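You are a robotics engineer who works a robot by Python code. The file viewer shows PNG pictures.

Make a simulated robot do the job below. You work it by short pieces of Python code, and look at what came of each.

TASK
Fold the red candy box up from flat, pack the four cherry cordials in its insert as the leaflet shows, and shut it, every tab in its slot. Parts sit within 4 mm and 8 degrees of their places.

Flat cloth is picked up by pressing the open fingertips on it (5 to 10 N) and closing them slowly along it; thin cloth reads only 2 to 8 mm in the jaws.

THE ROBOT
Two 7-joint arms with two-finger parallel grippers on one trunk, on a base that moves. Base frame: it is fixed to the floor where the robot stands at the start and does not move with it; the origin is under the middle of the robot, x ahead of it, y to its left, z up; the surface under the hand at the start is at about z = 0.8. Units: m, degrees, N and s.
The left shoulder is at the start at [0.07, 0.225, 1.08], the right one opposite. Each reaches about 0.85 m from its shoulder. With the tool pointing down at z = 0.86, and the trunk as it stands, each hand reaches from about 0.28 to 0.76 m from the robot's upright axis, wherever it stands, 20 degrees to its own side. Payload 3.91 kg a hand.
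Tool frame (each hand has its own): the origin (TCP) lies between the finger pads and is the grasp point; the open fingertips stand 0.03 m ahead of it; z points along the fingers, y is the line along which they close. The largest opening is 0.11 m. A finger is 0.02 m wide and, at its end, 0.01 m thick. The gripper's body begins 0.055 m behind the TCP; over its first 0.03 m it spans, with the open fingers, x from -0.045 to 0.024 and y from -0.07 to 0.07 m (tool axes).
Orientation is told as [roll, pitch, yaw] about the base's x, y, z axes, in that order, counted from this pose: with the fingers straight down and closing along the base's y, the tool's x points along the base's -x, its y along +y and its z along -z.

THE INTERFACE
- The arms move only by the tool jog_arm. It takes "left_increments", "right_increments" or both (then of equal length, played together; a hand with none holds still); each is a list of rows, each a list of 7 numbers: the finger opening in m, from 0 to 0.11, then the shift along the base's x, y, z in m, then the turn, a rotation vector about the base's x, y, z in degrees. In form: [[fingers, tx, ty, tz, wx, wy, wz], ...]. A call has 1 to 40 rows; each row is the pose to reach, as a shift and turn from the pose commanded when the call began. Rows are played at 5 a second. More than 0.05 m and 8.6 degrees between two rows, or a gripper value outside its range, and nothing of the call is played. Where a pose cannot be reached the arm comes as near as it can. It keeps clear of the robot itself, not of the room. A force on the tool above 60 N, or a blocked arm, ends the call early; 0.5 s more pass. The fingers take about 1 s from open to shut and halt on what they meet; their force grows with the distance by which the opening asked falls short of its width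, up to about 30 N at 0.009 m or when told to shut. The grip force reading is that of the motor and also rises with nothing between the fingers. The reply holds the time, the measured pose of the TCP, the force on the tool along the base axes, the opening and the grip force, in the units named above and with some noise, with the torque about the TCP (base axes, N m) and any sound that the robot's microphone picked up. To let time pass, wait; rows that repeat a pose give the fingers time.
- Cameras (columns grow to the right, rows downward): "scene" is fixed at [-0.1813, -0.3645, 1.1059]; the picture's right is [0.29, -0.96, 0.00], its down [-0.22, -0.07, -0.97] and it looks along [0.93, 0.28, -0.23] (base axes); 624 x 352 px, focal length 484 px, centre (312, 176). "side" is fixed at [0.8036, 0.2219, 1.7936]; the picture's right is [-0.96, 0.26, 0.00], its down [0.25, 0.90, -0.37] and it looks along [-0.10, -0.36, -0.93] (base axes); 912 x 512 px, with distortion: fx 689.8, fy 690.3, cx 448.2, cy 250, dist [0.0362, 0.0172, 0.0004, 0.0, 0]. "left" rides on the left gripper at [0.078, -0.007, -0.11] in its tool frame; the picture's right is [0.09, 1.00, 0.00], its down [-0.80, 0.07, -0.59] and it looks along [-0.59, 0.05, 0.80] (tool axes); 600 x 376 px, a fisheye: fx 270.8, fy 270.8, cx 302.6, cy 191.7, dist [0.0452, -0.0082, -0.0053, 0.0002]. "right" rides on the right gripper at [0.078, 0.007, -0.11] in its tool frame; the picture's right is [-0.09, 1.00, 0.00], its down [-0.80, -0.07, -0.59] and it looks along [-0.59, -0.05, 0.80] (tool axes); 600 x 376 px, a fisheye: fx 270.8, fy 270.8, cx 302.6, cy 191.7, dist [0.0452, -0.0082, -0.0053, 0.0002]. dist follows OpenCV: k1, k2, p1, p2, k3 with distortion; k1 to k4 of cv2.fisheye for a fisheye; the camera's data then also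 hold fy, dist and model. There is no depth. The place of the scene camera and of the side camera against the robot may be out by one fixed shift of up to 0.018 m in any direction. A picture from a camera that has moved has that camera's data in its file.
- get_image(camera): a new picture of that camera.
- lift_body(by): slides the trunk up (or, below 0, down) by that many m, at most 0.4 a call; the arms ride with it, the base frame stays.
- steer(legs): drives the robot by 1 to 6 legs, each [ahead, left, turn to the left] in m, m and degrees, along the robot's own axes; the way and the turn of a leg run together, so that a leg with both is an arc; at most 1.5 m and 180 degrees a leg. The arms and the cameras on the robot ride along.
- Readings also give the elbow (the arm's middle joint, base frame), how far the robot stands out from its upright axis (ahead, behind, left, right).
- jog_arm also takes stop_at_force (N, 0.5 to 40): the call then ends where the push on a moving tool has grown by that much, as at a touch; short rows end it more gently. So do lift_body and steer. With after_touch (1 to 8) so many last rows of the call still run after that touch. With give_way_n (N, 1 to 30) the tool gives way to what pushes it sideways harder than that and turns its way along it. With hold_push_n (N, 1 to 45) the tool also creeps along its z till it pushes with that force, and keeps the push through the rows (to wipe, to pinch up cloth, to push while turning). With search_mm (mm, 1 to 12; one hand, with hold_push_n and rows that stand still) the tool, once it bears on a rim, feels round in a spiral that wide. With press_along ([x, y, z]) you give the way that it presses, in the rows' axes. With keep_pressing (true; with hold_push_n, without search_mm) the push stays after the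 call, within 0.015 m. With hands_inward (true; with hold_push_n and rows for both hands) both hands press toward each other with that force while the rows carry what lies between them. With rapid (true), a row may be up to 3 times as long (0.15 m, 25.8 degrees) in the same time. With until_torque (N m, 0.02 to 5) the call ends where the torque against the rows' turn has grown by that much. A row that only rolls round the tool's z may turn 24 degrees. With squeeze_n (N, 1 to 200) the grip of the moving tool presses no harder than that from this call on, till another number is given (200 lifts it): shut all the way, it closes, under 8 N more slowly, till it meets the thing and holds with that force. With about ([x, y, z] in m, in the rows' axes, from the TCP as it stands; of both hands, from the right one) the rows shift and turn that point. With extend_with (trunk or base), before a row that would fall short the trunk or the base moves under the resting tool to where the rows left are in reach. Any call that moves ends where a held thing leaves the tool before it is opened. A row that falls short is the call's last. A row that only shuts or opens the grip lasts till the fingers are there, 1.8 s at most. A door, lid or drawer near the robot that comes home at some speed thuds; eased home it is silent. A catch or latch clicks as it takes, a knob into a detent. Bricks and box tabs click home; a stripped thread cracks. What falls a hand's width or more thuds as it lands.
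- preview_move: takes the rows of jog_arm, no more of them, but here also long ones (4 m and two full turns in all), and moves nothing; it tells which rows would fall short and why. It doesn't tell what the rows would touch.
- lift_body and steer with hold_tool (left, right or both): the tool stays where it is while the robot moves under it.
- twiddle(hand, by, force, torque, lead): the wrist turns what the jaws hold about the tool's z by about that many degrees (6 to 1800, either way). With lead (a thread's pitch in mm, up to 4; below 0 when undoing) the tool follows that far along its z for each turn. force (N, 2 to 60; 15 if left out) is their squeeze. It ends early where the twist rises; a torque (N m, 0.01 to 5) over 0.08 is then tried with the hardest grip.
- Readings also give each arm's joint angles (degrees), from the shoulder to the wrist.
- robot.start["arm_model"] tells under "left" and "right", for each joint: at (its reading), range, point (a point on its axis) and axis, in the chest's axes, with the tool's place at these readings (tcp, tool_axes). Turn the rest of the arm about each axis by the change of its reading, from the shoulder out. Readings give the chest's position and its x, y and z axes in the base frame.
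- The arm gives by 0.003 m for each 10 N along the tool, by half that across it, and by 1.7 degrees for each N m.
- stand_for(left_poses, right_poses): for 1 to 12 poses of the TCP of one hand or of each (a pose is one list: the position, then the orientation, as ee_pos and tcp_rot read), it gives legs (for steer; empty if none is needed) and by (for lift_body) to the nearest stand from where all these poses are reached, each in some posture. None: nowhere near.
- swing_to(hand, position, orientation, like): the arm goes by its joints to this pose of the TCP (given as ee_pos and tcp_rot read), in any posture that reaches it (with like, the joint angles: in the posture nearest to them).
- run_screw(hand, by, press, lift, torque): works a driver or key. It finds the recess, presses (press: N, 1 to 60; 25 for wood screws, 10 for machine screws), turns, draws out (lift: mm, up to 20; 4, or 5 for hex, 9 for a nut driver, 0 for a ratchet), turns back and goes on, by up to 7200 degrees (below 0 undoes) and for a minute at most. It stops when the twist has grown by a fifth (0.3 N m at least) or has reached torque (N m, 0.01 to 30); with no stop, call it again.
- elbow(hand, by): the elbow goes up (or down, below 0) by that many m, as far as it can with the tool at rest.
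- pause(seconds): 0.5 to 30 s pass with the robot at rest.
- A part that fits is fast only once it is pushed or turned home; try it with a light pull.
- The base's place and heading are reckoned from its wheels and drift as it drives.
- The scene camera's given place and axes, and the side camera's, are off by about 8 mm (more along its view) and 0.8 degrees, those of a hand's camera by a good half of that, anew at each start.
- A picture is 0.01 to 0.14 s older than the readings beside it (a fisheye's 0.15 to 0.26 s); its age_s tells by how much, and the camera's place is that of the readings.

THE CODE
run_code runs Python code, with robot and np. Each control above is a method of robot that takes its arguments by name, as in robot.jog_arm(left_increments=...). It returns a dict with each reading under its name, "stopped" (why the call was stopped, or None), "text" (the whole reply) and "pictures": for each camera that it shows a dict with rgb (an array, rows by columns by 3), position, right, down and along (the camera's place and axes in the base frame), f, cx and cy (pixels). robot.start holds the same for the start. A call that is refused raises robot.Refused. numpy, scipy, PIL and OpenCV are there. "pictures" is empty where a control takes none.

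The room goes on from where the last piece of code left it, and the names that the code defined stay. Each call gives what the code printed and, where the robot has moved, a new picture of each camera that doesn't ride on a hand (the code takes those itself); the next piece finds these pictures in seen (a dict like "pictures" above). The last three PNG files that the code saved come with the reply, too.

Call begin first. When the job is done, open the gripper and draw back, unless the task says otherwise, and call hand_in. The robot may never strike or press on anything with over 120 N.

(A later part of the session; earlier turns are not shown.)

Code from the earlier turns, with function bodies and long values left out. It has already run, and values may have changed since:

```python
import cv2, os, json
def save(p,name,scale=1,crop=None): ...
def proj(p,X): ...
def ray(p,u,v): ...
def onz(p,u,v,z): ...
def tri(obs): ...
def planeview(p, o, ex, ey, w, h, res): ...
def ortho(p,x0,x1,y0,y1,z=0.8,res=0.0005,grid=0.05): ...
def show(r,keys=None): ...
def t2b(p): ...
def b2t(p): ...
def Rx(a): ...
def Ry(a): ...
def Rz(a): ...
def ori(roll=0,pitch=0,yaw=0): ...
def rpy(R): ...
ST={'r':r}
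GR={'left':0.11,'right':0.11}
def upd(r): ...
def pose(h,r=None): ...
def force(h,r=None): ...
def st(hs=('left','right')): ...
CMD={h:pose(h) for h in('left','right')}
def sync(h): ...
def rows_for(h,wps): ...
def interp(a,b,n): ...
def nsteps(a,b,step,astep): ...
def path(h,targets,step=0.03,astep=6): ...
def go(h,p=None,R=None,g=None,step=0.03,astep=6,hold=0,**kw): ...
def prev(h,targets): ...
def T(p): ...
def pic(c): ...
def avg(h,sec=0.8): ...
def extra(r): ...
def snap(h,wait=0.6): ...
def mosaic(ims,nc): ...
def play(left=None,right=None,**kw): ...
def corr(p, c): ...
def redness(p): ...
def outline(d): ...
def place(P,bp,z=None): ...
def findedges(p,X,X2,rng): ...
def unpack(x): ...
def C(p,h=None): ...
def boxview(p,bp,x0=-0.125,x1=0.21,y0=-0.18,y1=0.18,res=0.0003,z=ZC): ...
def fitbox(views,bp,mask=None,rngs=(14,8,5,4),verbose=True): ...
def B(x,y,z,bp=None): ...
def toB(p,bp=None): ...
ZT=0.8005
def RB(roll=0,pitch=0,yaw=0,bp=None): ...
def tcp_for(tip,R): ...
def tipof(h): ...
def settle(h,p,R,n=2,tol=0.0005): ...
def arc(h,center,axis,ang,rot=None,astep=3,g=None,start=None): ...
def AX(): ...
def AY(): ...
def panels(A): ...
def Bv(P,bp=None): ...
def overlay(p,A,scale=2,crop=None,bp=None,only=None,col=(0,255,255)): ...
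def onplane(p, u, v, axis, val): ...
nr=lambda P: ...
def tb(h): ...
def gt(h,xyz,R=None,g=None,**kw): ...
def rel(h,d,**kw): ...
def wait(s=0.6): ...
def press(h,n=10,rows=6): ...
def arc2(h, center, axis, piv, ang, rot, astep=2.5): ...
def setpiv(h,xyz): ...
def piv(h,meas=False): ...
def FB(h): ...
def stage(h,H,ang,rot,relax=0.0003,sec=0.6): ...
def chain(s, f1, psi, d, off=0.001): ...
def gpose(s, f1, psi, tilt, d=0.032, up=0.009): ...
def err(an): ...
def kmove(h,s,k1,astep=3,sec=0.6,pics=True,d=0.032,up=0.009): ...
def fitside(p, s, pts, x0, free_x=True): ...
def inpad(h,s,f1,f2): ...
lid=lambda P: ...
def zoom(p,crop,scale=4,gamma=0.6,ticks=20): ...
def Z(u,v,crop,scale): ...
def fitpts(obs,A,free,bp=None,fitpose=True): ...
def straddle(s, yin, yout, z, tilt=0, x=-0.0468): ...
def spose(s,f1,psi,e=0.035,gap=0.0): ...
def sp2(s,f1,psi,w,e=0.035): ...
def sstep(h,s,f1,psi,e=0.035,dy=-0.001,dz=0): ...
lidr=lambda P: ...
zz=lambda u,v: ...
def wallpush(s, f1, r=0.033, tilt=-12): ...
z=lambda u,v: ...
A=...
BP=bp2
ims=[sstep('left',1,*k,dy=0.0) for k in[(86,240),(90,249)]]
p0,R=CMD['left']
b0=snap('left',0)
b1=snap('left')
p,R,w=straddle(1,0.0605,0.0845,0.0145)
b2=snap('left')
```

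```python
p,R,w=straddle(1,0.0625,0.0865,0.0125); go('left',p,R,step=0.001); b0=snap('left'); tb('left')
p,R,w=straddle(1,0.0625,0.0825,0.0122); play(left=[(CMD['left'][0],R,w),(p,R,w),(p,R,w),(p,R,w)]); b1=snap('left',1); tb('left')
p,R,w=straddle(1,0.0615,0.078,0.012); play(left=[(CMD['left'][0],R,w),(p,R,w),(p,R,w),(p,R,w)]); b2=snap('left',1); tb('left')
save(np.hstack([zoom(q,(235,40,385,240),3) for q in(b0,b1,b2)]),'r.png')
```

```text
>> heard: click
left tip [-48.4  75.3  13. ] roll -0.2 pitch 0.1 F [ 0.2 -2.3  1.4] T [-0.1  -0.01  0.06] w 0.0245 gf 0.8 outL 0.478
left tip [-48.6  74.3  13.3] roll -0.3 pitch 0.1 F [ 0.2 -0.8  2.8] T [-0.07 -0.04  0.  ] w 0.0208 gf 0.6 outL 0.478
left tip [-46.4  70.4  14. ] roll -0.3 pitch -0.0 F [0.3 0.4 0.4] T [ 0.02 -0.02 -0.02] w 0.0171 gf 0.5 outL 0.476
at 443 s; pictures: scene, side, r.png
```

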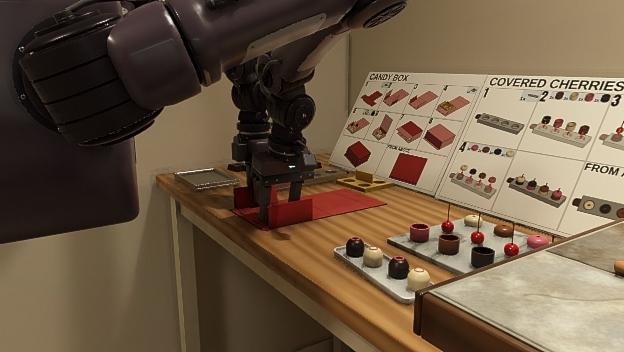

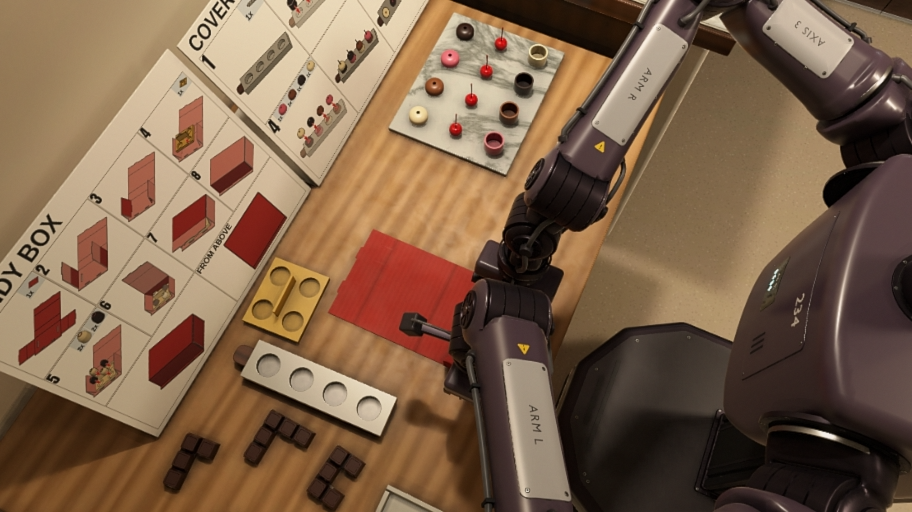

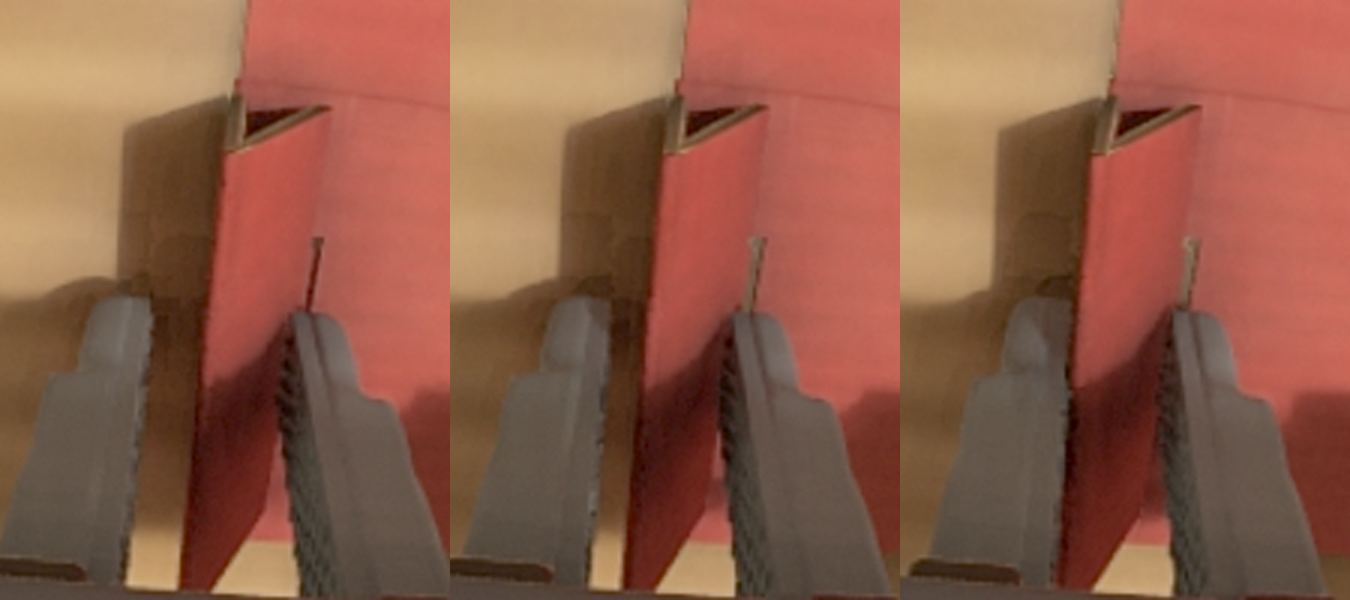

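```python
wait(2); go('left',g=0.04,hold=4); sync('left'); sync('right')
rel('right',(0,0,0.01),step=0.005)
play(left=path('left',[(tcp_for(B(-0.0468,0.069,0.08),RB(0,0,-180)),None),(tcp_for(B(-0.02,0.10,0.12),RB(0,0,-135)),RB(0,0,-135),0.11),(None,RB(0,0,-90))],step=0.02),
     right=path('right',[(tcp_for(B(-0.047,-0.028,0.09),RB(15,0,90)),None),(tcp_for(B(-0.047,-0.12,0.12),RB(0,0,90)),RB(0,0,90),0.11)],step=0.02))
r=upd(robot.steer(legs=[[0.10,0.0,0]])); extra(r); print(b2t(r['robot x, y, heading'][:2]+[0]),r['stands out']); sync('left'); sync('right')
Ri=ori(0,0,-90)
prev('left',[([0.80,0.50,0.93],Ri),([0.84,0.49,0.85],Ri)])
prev('right',[([0.54,0.10,0.93],ori(0,0,90)),([0.54,0.0,0.84],None),([0.54,0.14,0.84],None),([0.51,0.44,0.9],None)])
st()
```

```text
[0.20796548 0.30739422 0.        ] [0.524, 0.265, 0.482, 0.349]
preview: every row is in reach
preview: every row is in reach
left p [0.662  0.5098 0.9506] rpy [ -0.1  -0.3 -91. ] F [-0.3  0.3  0.7] T [ 0.01 -0.01  0.02] w 0.1103 gf 0.0 elb [0.45 0.71 1.25] q [138, 40, -126, 110, -76, 32, 62]
right p [0.6324 0.2889 0.9423] rpy [ 0.4  0.4 89.2] F [-0.2 -0.1  0.2] T [-0.02 -0.03  0.  ] w 0.1095 gf 0.0 elb [0.51 0.03 1.26] q [130, 15, -112, 105, -70, 35, 89]
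at 454 s; pictures: scene, side
```

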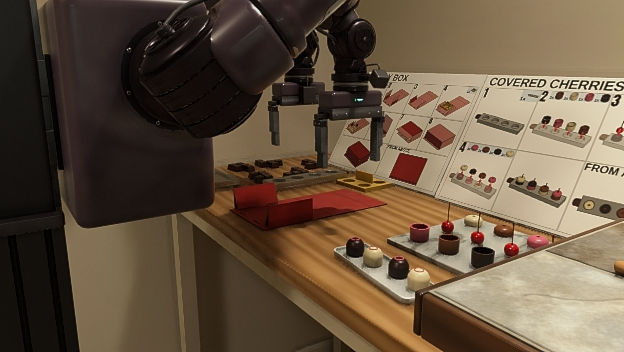

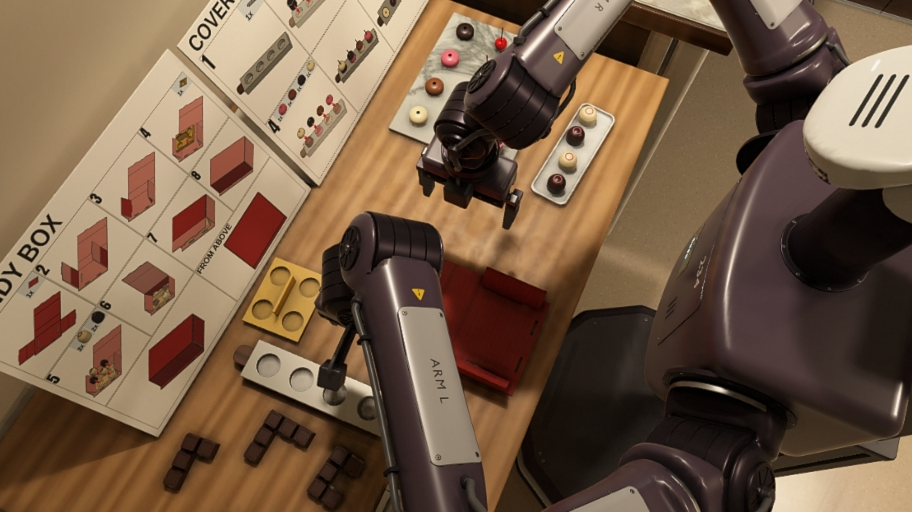

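```python
VI=[]
for p,o in[([0.83,0.50,0.92],(0,0,-90)),([0.80,0.49,0.90],(0,0,-45)),([0.78,0.49,0.90],(0,0,-12))]:
    go('left',p,ori(*o)); VI.append(snap('left')); st('left')
save(mosaic([zoom(q,(130,0,470,230),2,0.8) for q in VI],2),'r.png')
Rv=Ry(-25)@ori(0,0,-12)
go('left',[0.80,0.56,0.99],Rv); lf=snap('left'); st('left'); print(ST['r']['stands out'])
im=cv2.rotate(zoom(lf,(0,0,600,240),2,1),cv2.ROTATE_180); save(im,'lf.png')
```

```text
left p [0.8307 0.5003 0.9191] rpy [  0.2   0.1 -89.9] F [-0.1 -0.1 -0.5] T [-0.02  0.01 -0.01] w 0.1103 gf 0.0 elb [0.54 0.59 1.22] q [120, 13, -135, 61, -72, 43, 43]
left p [0.7999 0.4898 0.9001] rpy [  0.    0.1 -45.1] F [ 0.5  0.4 -0.1] T [ 0.01 -0.01  0.02] w 0.1103 gf 0.1 elb [0.54 0.62 1.21] q [119, 20, -126, 72, -74, 33, 93]
left p [0.78   0.4904 0.9003] rpy [  0.    0.3 -11.9] F [ 0.2 -0.4  0.9] T [ 0.02 -0.01  0.02] w 0.1103 gf 0.0 elb [0.53 0.64 1.21] q [118, 24, -122, 78, -77, 29, 128]
left p [0.7977 0.5605 0.9892] rpy [  5.8 -24.5 -13.2] F [-0.7  0.6 -0.6] T [ 0.02 -0.02  0.04] w 0.1103 gf 0.0 elb [0.46 0.73 1.23] q [132, 44, -121, 96, -70, 10, 128]
[0.624, 0.265, 0.503, 0.349]
at 464 s; pictures: scene, side, r.png, lf.png
```

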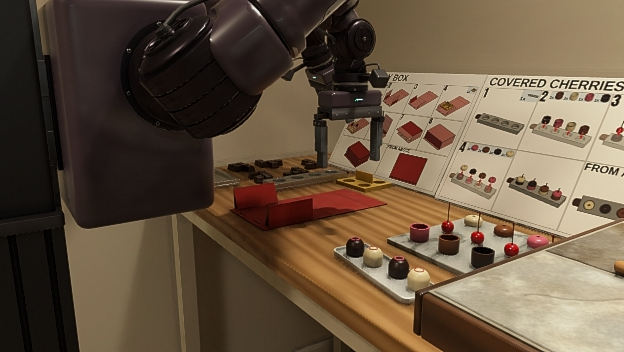

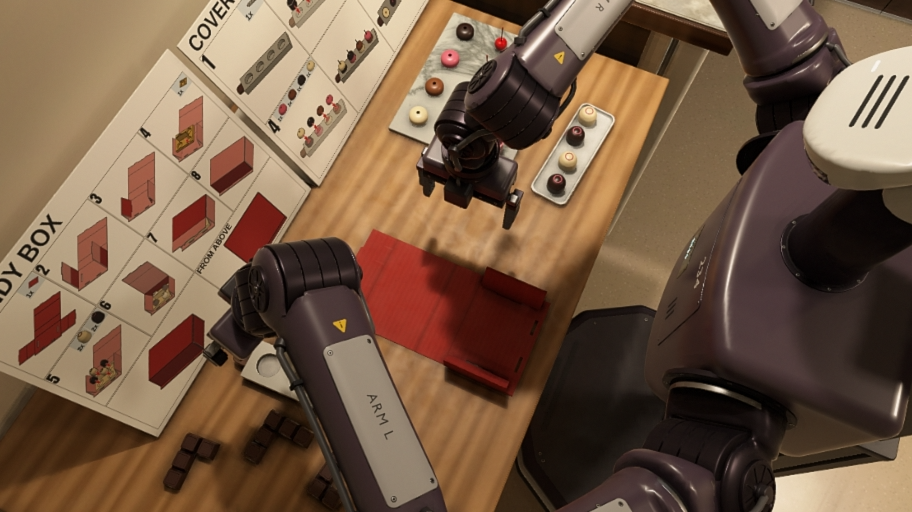

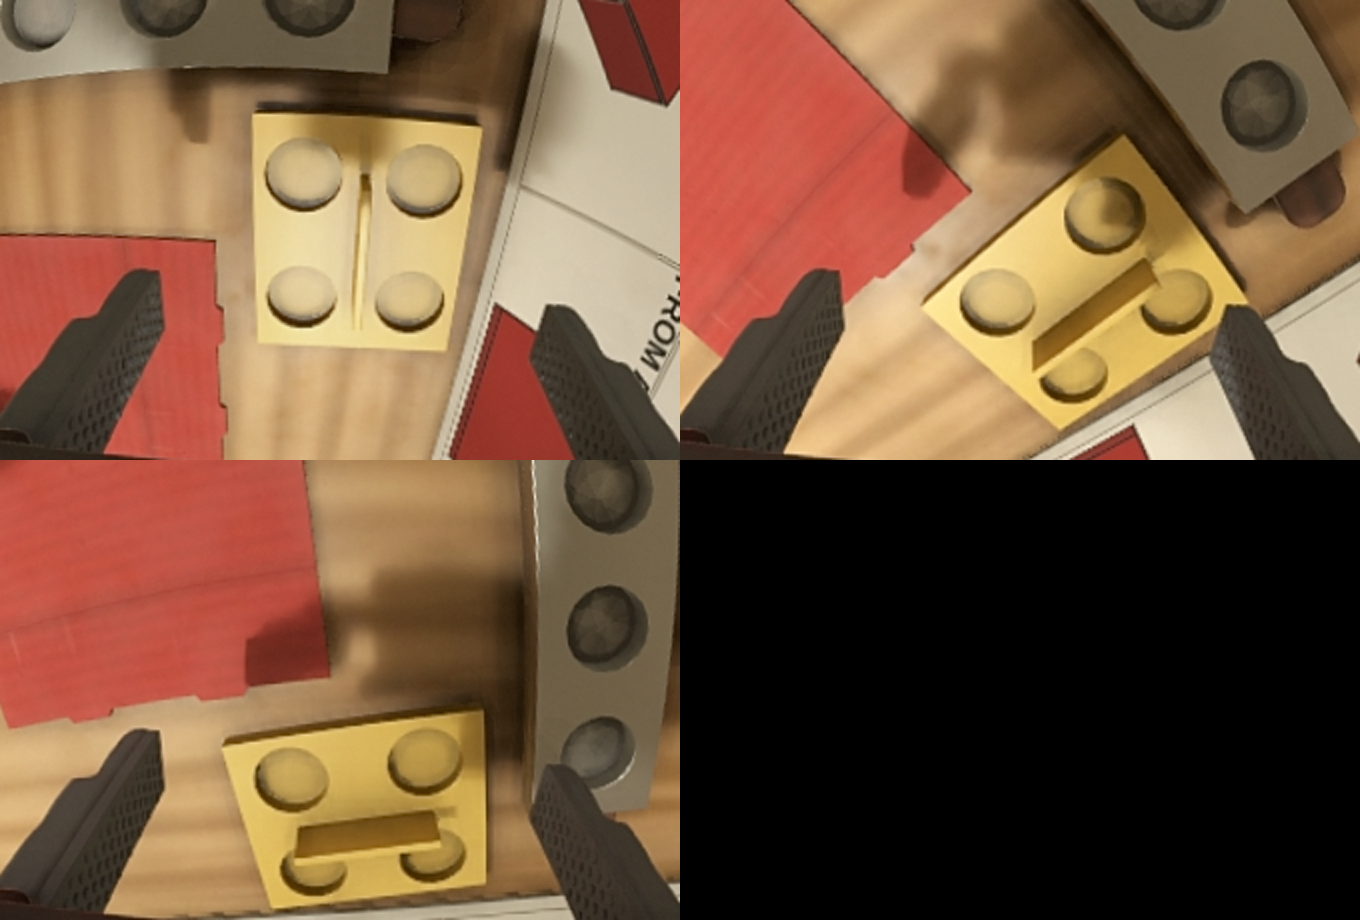

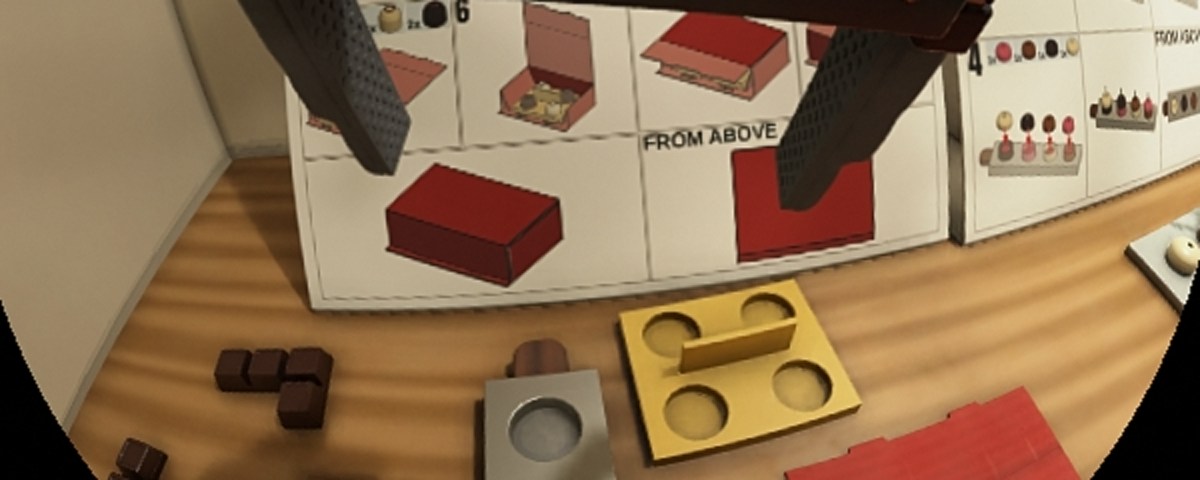

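```python
Rv=Ry(-45)@ori(0,0,-12)
go('left',[0.89,0.62,0.975],Rv); lf2=snap('left'); st('left'); print(ST['r']['stands out'])
im=cv2.rotate(zoom(lf2,(150,0,450,230),4,1),cv2.ROTATE_180); save(im,'lf.png')
go('left',[0.80,0.52,0.96],ori(0,0,-45))
def m(i,u,v): return (C(VI[i]),(u-680*(i%2)+.5)/2-.5+130,(v-460*(i//2)+.5)/2-.5)
def ml(u,v): return (C(lf),(1200-1-u+.5)/2-.5,(480-1-v+.5)/2-.5)
pts={'nearL':[m(0,253,113),m(1,1124,135),m(2,484,710),ml(652,460)],'nearR':[m(0,259,344),m(1,922,305),m(2,223,745),ml(861,405)],
'farL':[m(0,481,127),m(2,486,884),ml(618,313)],'farR':[m(0,446,351),m(1,1059,429),m(2,273,908),ml(794,280)],
'finL':[m(0,366,191),m(1,1160,283),m(2,441,843),ml(681,344)],'finR':[m(0,358,330),m(1,1034,372),m(2,294,861),ml(797,319)],
'wNL':[m(0,304,175),m(1,1105,214),m(2,425,762),ml(696,412)],'wNR':[m(0,301,297),m(1,997,302),m(2,292,780),ml(802,386)],'wFL':[m(0,424,181),m(1,1176,300)],'wFR':[m(0,410,301),m(1,1074,375)]}
IP={}
for k,o in pts.items():
    X,e=tri(o); IP[k]=X; print(k,np.round(X,4),np.abs(e).max())
```

```text
left p [0.8898 0.6187 0.9729] rpy [ 11.6 -43.8 -16.7] F [ 0.6  0.1 -0.3] T [-0.02 -0.01  0.01] w 0.1103 gf 0.1 elb [0.45 0.76 1.18] q [123, 52, -122, 90, -49, -7, 116]
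[0.719, 0.265, 0.529, 0.349]
nearL [0.7903 0.5414 0.8072] 1.5
nearR [0.7945 0.4345 0.806 ] 2.1
farL [0.8797 0.5446 0.8095] 0.7
farR [0.8847 0.438  0.807 ] 1.4
finL [0.8359 0.5199 0.8318] 2.8
finR [0.8392 0.4591 0.8297] 3.1
wNL [0.8115 0.5169 0.8067] 2.8
wNR [0.8137 0.4606 0.8069] 1.7
wFL [0.8619 0.5183 0.8017] 1.3
wFR [0.8645 0.4613 0.803 ] 0.7
at 470 s; pictures: scene, side, lf.png
```

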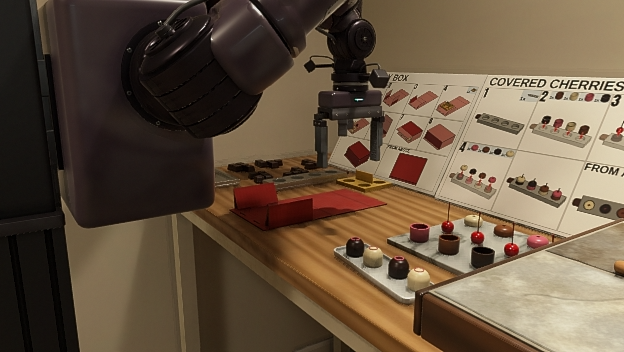

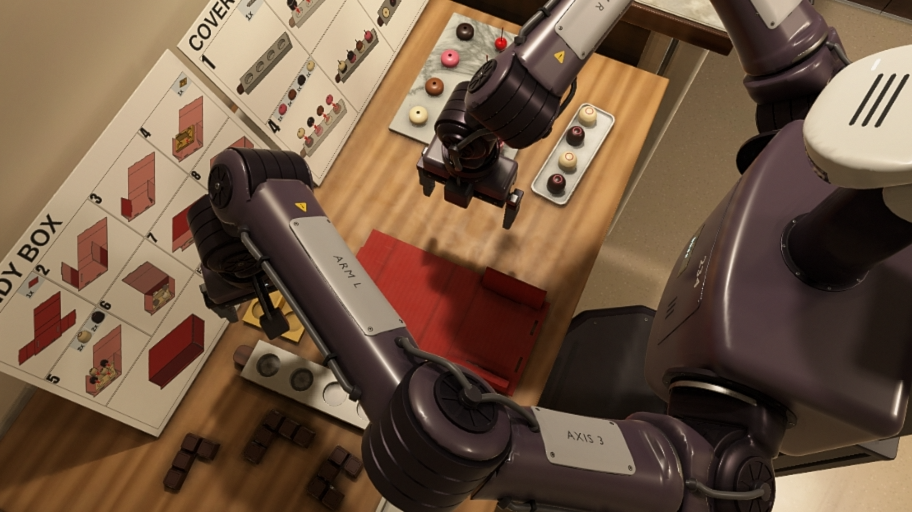

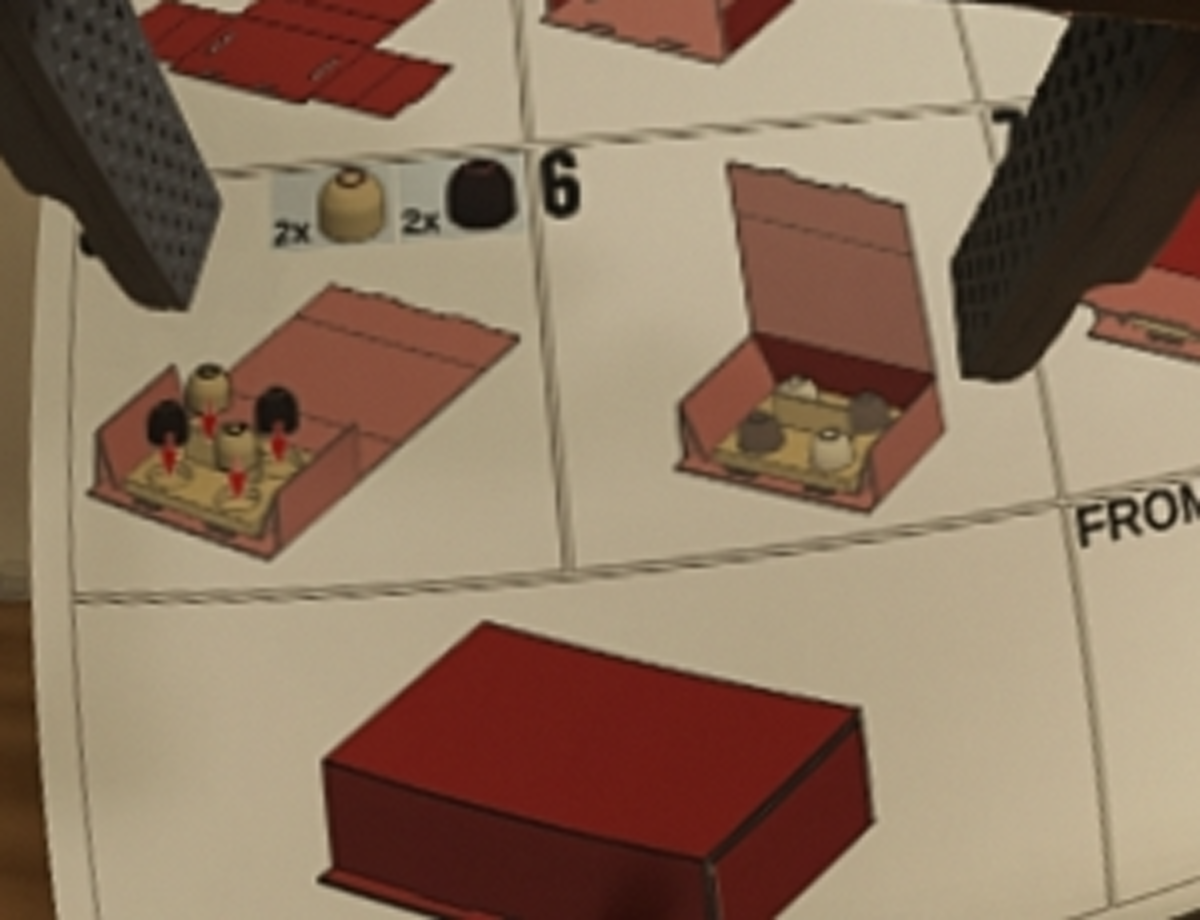

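```python
ic=np.mean([IP[k] for k in('nearL','nearR','farL','farR')],0); Ri=ori(0,0,-90+2.4)
sync('left'); p=np.array([ic[0],ic[1],ZT+0.045+0.03])
go('left',p+[0,0,0.03],Ri,0.03); go('left',p,Ri,step=0.015); settle('left',p,Ri); b=snap('left',0); st('left')
INS=np.array([[.045,.0535,0.008],[.045,-.0535,0.008],[-.045,-.0535,0.008],[-.045,.0535,0.008]])
def drawpoly(im,q,P,scale,off=(0,0),col=(0,255,255),closed=True):
    P=np.array(P); P=np.vstack([P,P[:1]]) if closed else P
    pts=np.concatenate([np.linspace(P[i],P[i+1],max(2,int(np.linalg.norm(P[i+1]-P[i])/0.003))) for i in range(len(P)-1)])
    for u,v in (proj(q,pts)-off+0.5)*scale-0.5: cv2.circle(im,(int(round(u)),int(round(v))),1,col,-1)
def drawins(im,q,c,yaw,scale,off,z0=0):
    W=lambda P:np.array(P)@Rz(yaw).T+[c[0],c[1],ZT+z0]
    drawpoly(im,q,W(INS),scale,off); drawpoly(im,q,W([[0,.0305,.031],[0,-.0305,.031]]),scale,off,(0,0,255),False)
    t=np.linspace(0,2*np.pi,32)
    for sx in(1,-1):
        for sy in(1,-1): drawpoly(im,q,W(np.c_[sx*.0245+.0155*np.cos(t),sy*.028+.0155*np.sin(t),0.008+0*t]),scale,off)
cr=(170,0,450,230); im=zoom(b,cr,4,1); drawins(im,C(b),ic,2.4,4,cr[:2]); save(im,'r.png')
```

```text
left p [0.8368 0.4897 0.8747] rpy [  0.5   0.2 -87.8] F [ 0.3 -0.4 -0.6] T [-0.02 -0.01  0.07] w 0.0296 gf 0.1 elb [0.55 0.59 1.19] q [115, 13, -133, 60, -69, 38, 48]
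at 475 s; pictures: scene, side, r.png
```

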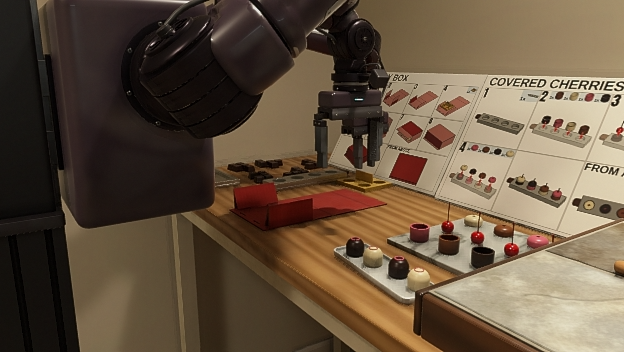

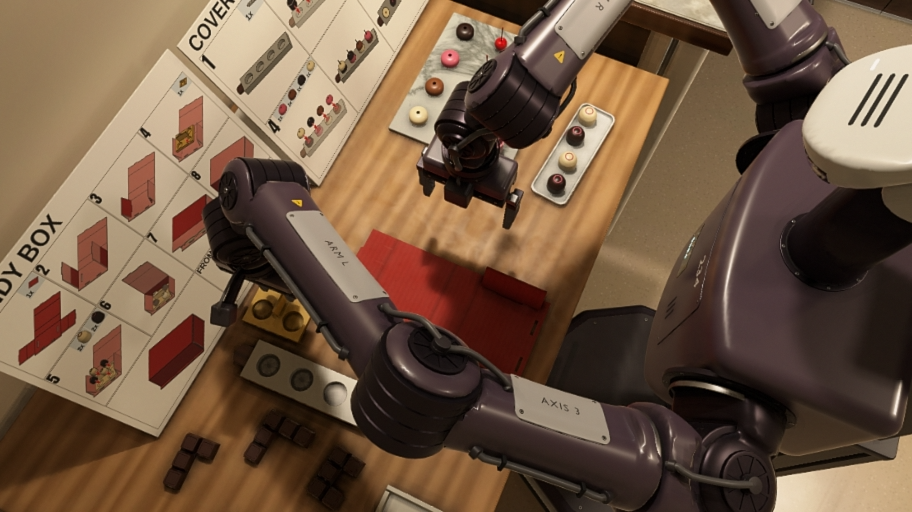

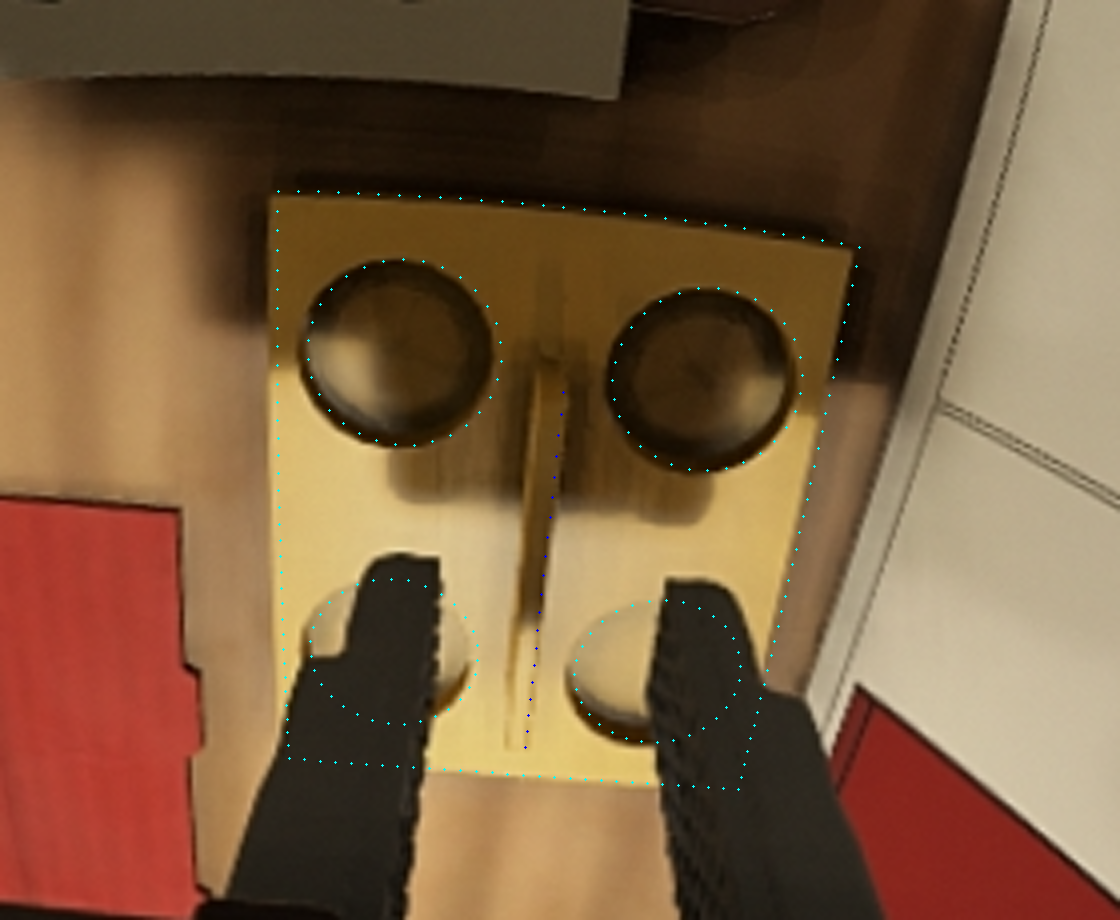

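```python
ic2=ic+[-0.0012,0,0]; p=np.array([ic2[0],ic2[1],ZT+0.0125+0.03])
go('left',p,Ri,step=0.008); settle('left',p,Ri); st('left')
go('left',g=0.012,hold=3); go('left',g=0.0,hold=5,squeeze_n=15); wait(); st('left')
pG,RG=pose('left'); b0=snap('left',0)
go('left',p+[0,0,0.012],Ri,step=0.004); go('left',p+[-0.02,0,0.07],Ri,step=0.012); b=snap('left'); st('left')
im0=zoom(b0,cr,3,1); drawins(im0,C(b0),ic2,2.4,3,cr[:2]); save(np.vstack([im0,zoom(b,cr,3,1)]),'r.png')
```

```text
left p [0.8357 0.4896 0.8443] rpy [  0.1  -0.3 -87.8] F [ 0.6 -0.5 -0.3] T [-0.   -0.01 -0.01] w 0.0296 gf 0.0 elb [0.56 0.59 1.18] q [111, 14, -132, 60, -67, 36, 49]
left p [0.8358 0.4901 0.8438] rpy [  0.   -0.1 -87.8] F [-0.5  0.1  0.1] T [-0.    0.04 -0.03] w 0.0033 gf 13.3 elb [0.56 0.59 1.17] q [111, 14, -132, 60, -67, 36, 48]
left p [0.8155 0.4905 0.9143] rpy [  0.   -0.1 -87.8] F [0.9 0.8 0.2] T [-0.01  0.01 -0.01] w 0.0033 gf 13.2 elb [0.54 0.6  1.21] q [120, 16, -130, 66, -74, 38, 47]
at 486 s; pictures: scene, side, r.png
```

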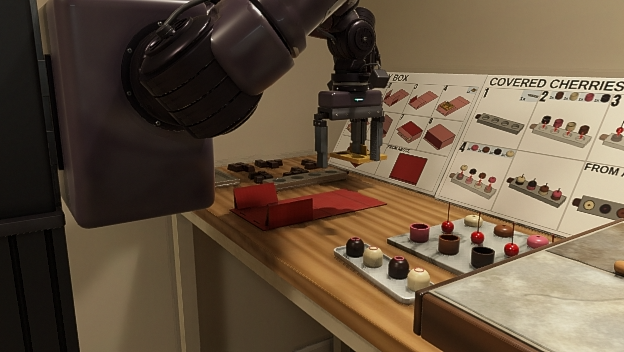

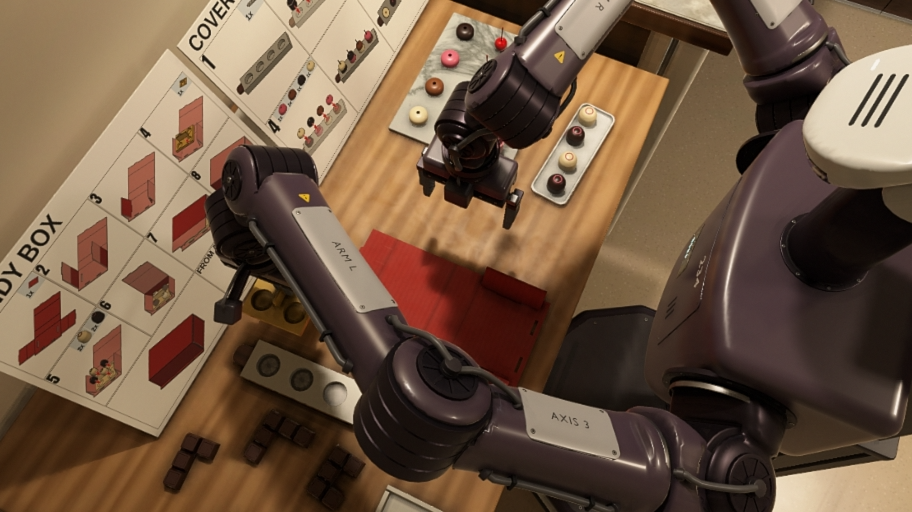

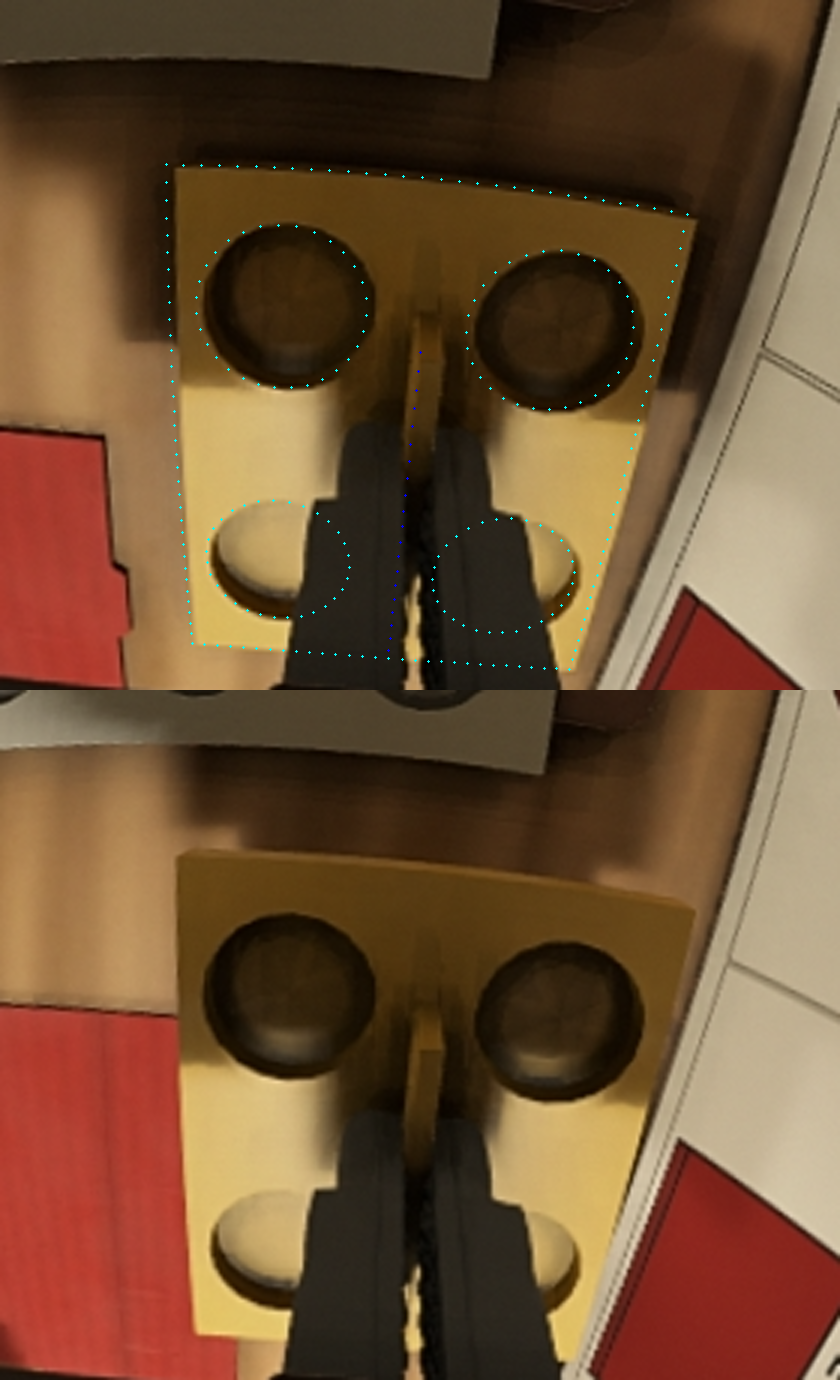

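```python
play(left=path('left',[([0.72,0.46,0.93],ori(0,0,-90))]),right=path('right',[([0.62,0.25,0.94],ori(0,0,90))]))
r=upd(robot.steer(legs=[[-0.09,0.0,0]])); extra(r); print(b2t(r['robot x, y, heading'][:2]+[0]),r['stands out']); sync('left'); sync('right')
Rl=RB(0,0,-90)
play(left=path('left',[(tcp_for(B(-0.046,0,0.075),Rl),Rl)],step=0.015),right=path('right',[(tcp_for(B(-0.03,-0.115,0.06),RB(15,0,90)),RB(15,0,90))],step=0.015))
a=snap('right'); b=snap('left',0); tb('left'); tb('right')
b1=fitbox([b],BP,lidr); b2=fitbox([a],BP,lidr)
A.update(l1=90,l2=159,r1=90,r2=159)
save(np.vstack([overlay(a,A,3,(100,0,500,230)),overlay(b,A,3,(100,0,500,230))]),'r.png')
```

```text
[0.11900218 0.31198337 0.        ] [0.567, 0.265, 0.428, 0.393]
left tip [-48.    0.5  75.7] roll -0.0 pitch 0.1 F [-0.6 -0.8 -0.2] T [ 0.02  0.01 -0.01] w 0.0033 gf 13.4 outL 0.427
right tip [ -30.6 -114.9   60.2] roll 14.7 pitch -0.2 F [-0.8  0.1  0.2] T [ 0.03  0.01 -0.01] w 0.1095 gf 0.0 outL 0.427
box [0.5823 0.4106] -0.42 n 37 med 0.36
box [0.5806 0.4096] -0.53 n 18 med 0.11
at 492 s; pictures: scene, side, r.png
```

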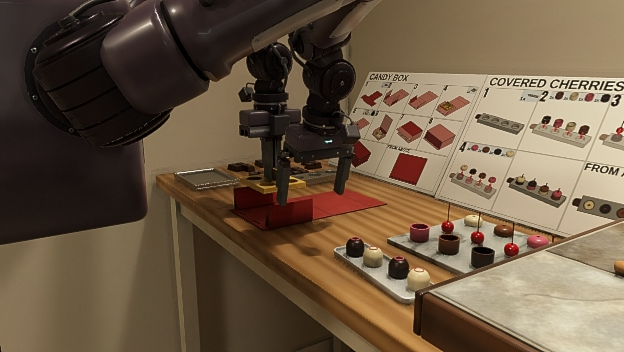

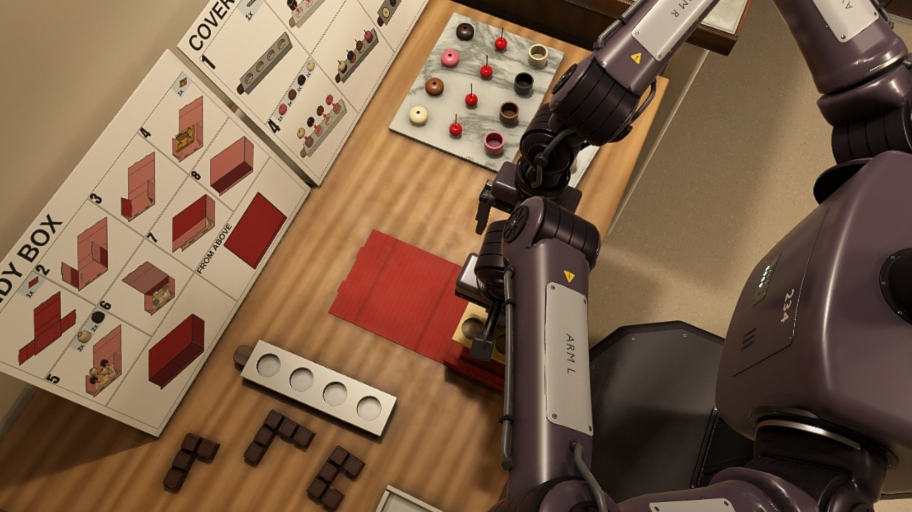

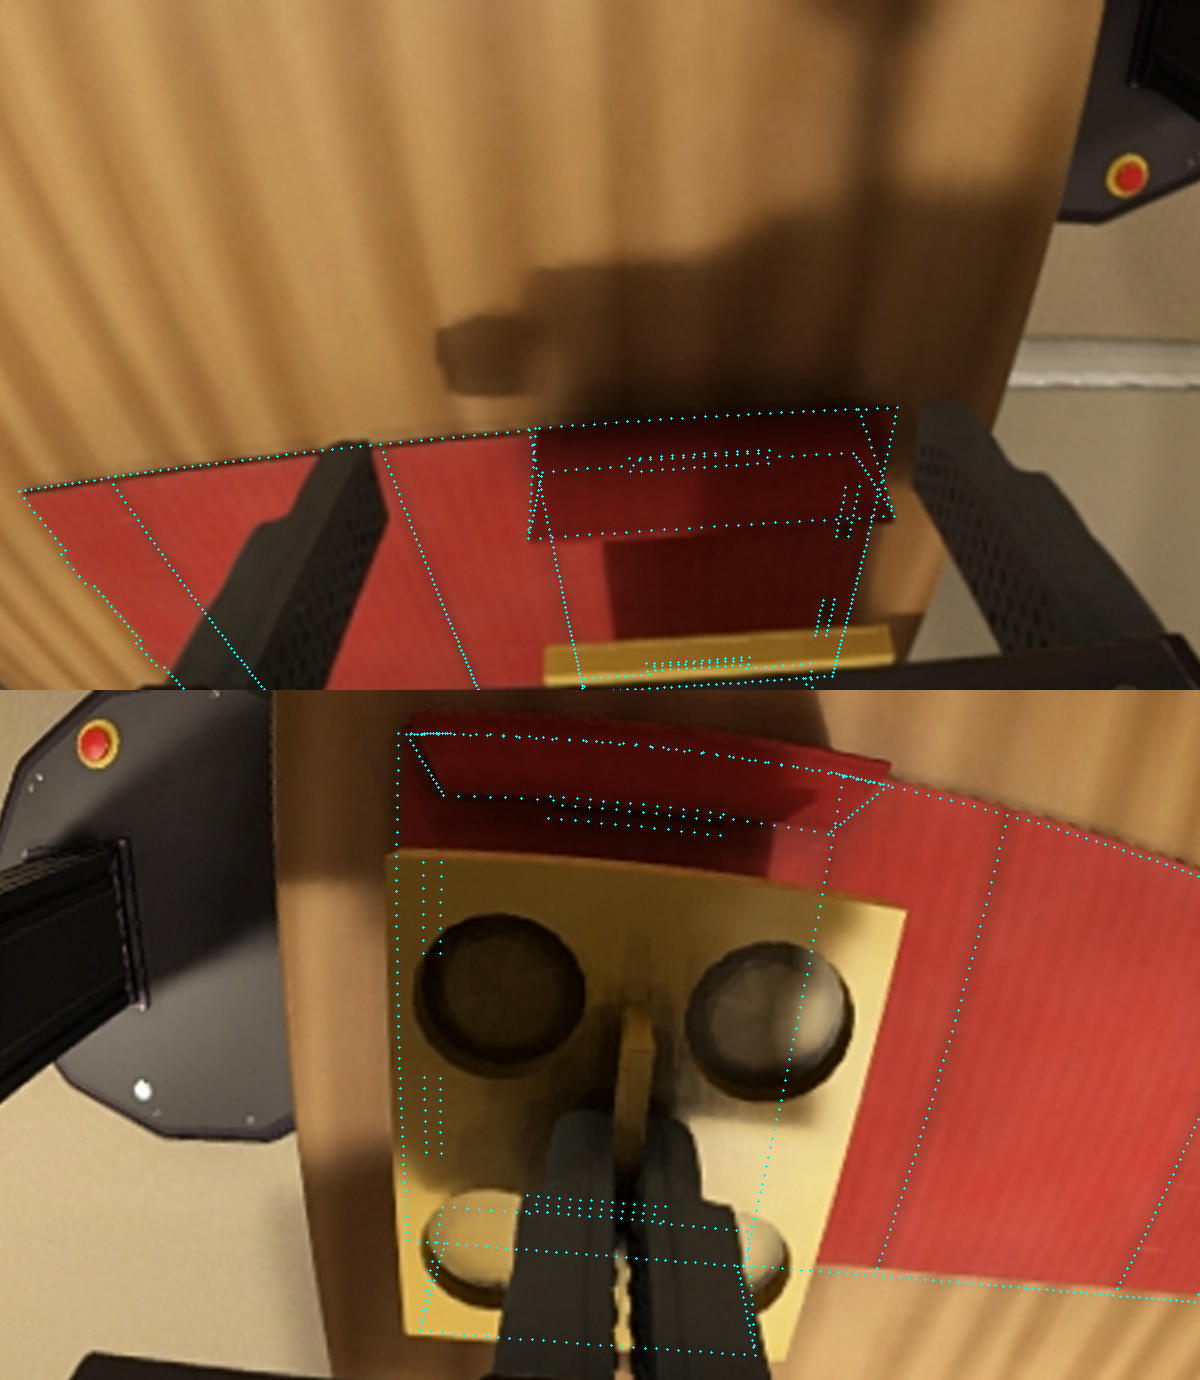

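```python
BP=np.array([0.581,0.4102,np.radians(-0.47)])
go('right',[0.56,0.17,0.93],ori(0,0,90))
sync('left'); Rl=RB(0,0,-90); p=tcp_for(B(-0.046,0,0.0133+0.002+0.010),Rl)
go('left',p,Rl,step=0.004,stop_at_force=3); settle('left',p,Rl); b=snap('left',0); tb('left')
save(np.vstack([zoom(b,(130,0,480,230),3,0.6),overlay(b,A,3,(130,0,480,230))]),'r.png')
```

```text
left tip [-46.3  -0.6  25.4] roll 0.0 pitch 0.1 F [-1.  -0.2  0. ] T [-0.01  0.03  0.03] w 0.0033 gf 12.9 outL 0.426
at 501 s; pictures: scene, side, r.png
```

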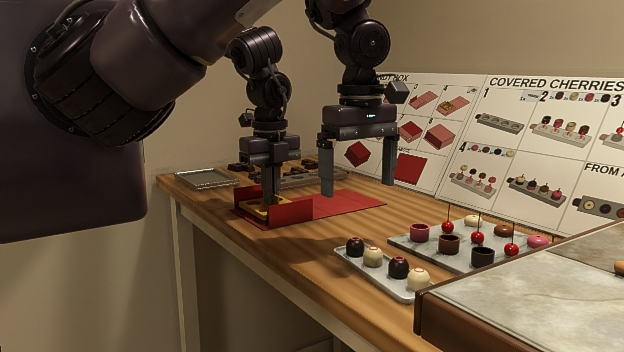

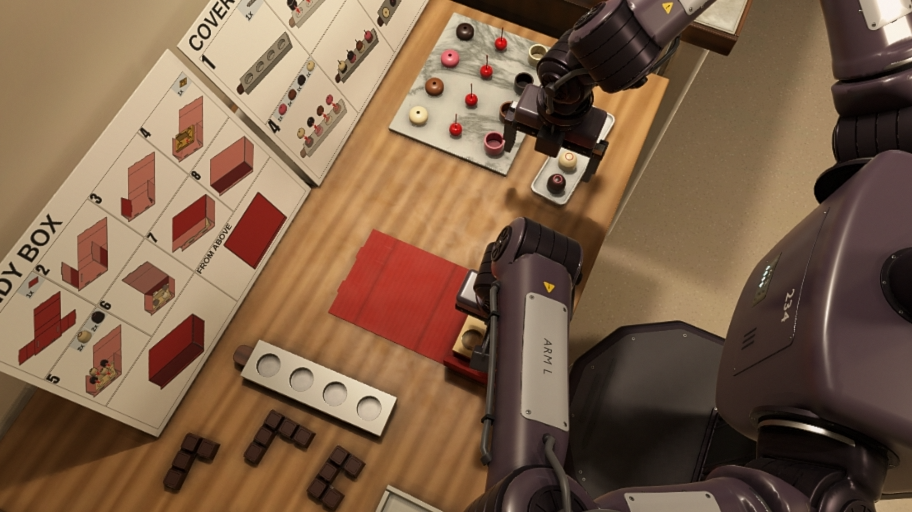

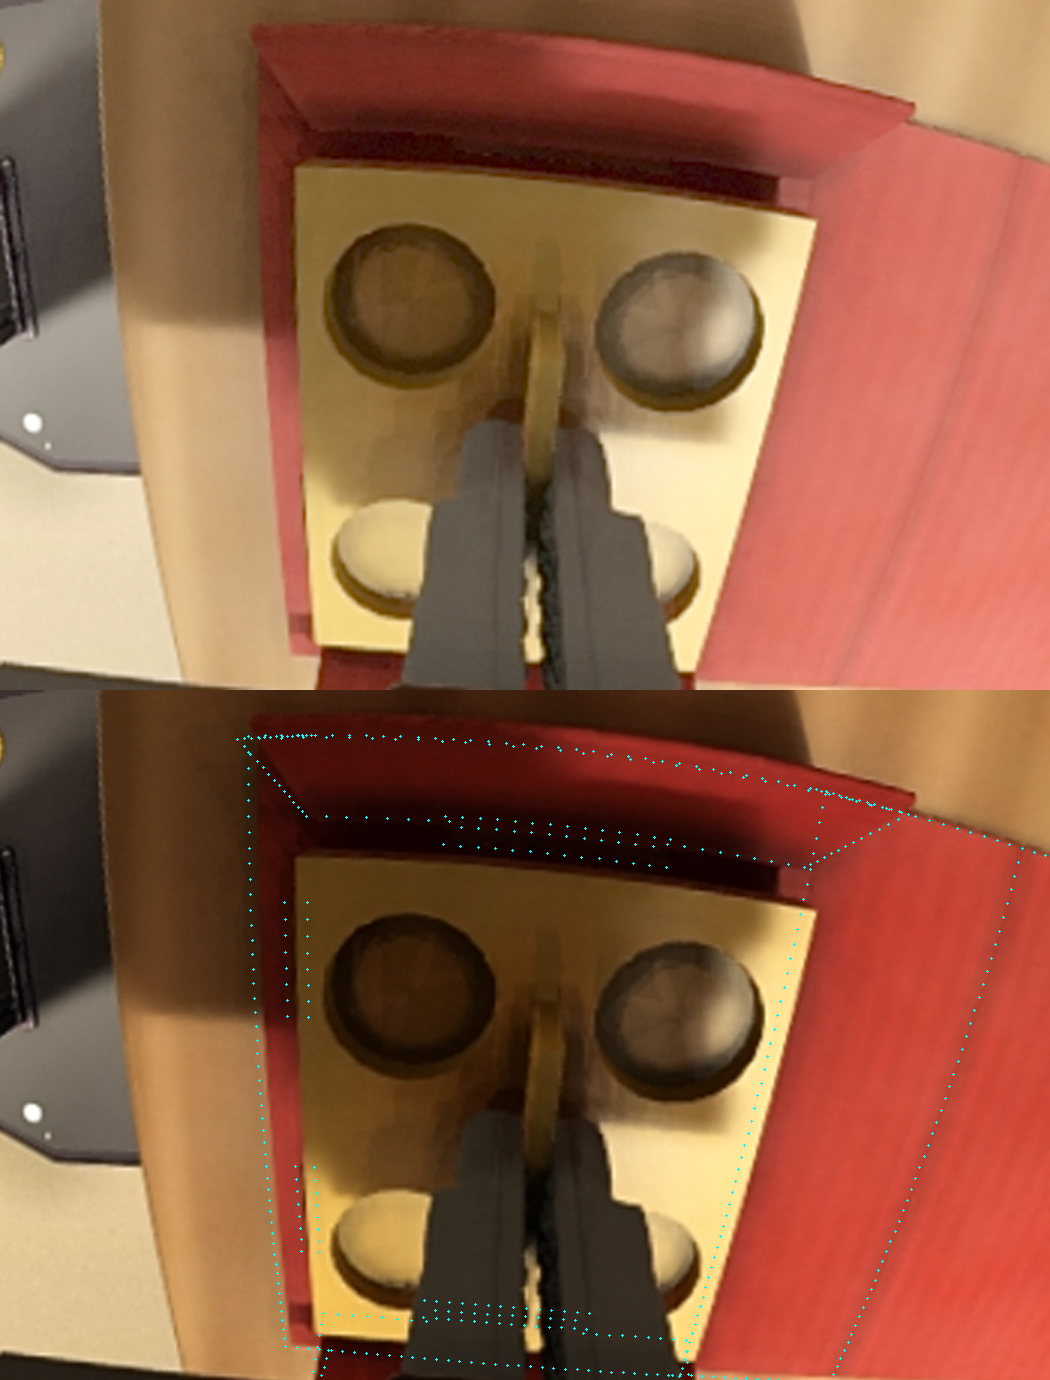

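```python
r=gt('left',(-0.046,0.0003,0.011),Rl,step=0.001,stop_at_force=2); b=snap('left'); tb('left')
cr=(180,0,460,230); save(zoom(b,cr,4,0.55),'r.png')
```

```text
STOPPED: stopped in row 11 (left hand): the force on the tool changed by as much as was asked; the commanded pose now l
left tip [-45.6   1.5  16.2] roll -0.1 pitch 0.1 F [ 0.4 -0.3  0.2] T [-0.01 -0.02 -0.01] w 0.0033 gf 12.9 outL 0.426
at 504 s; pictures: scene, side, r.png
```

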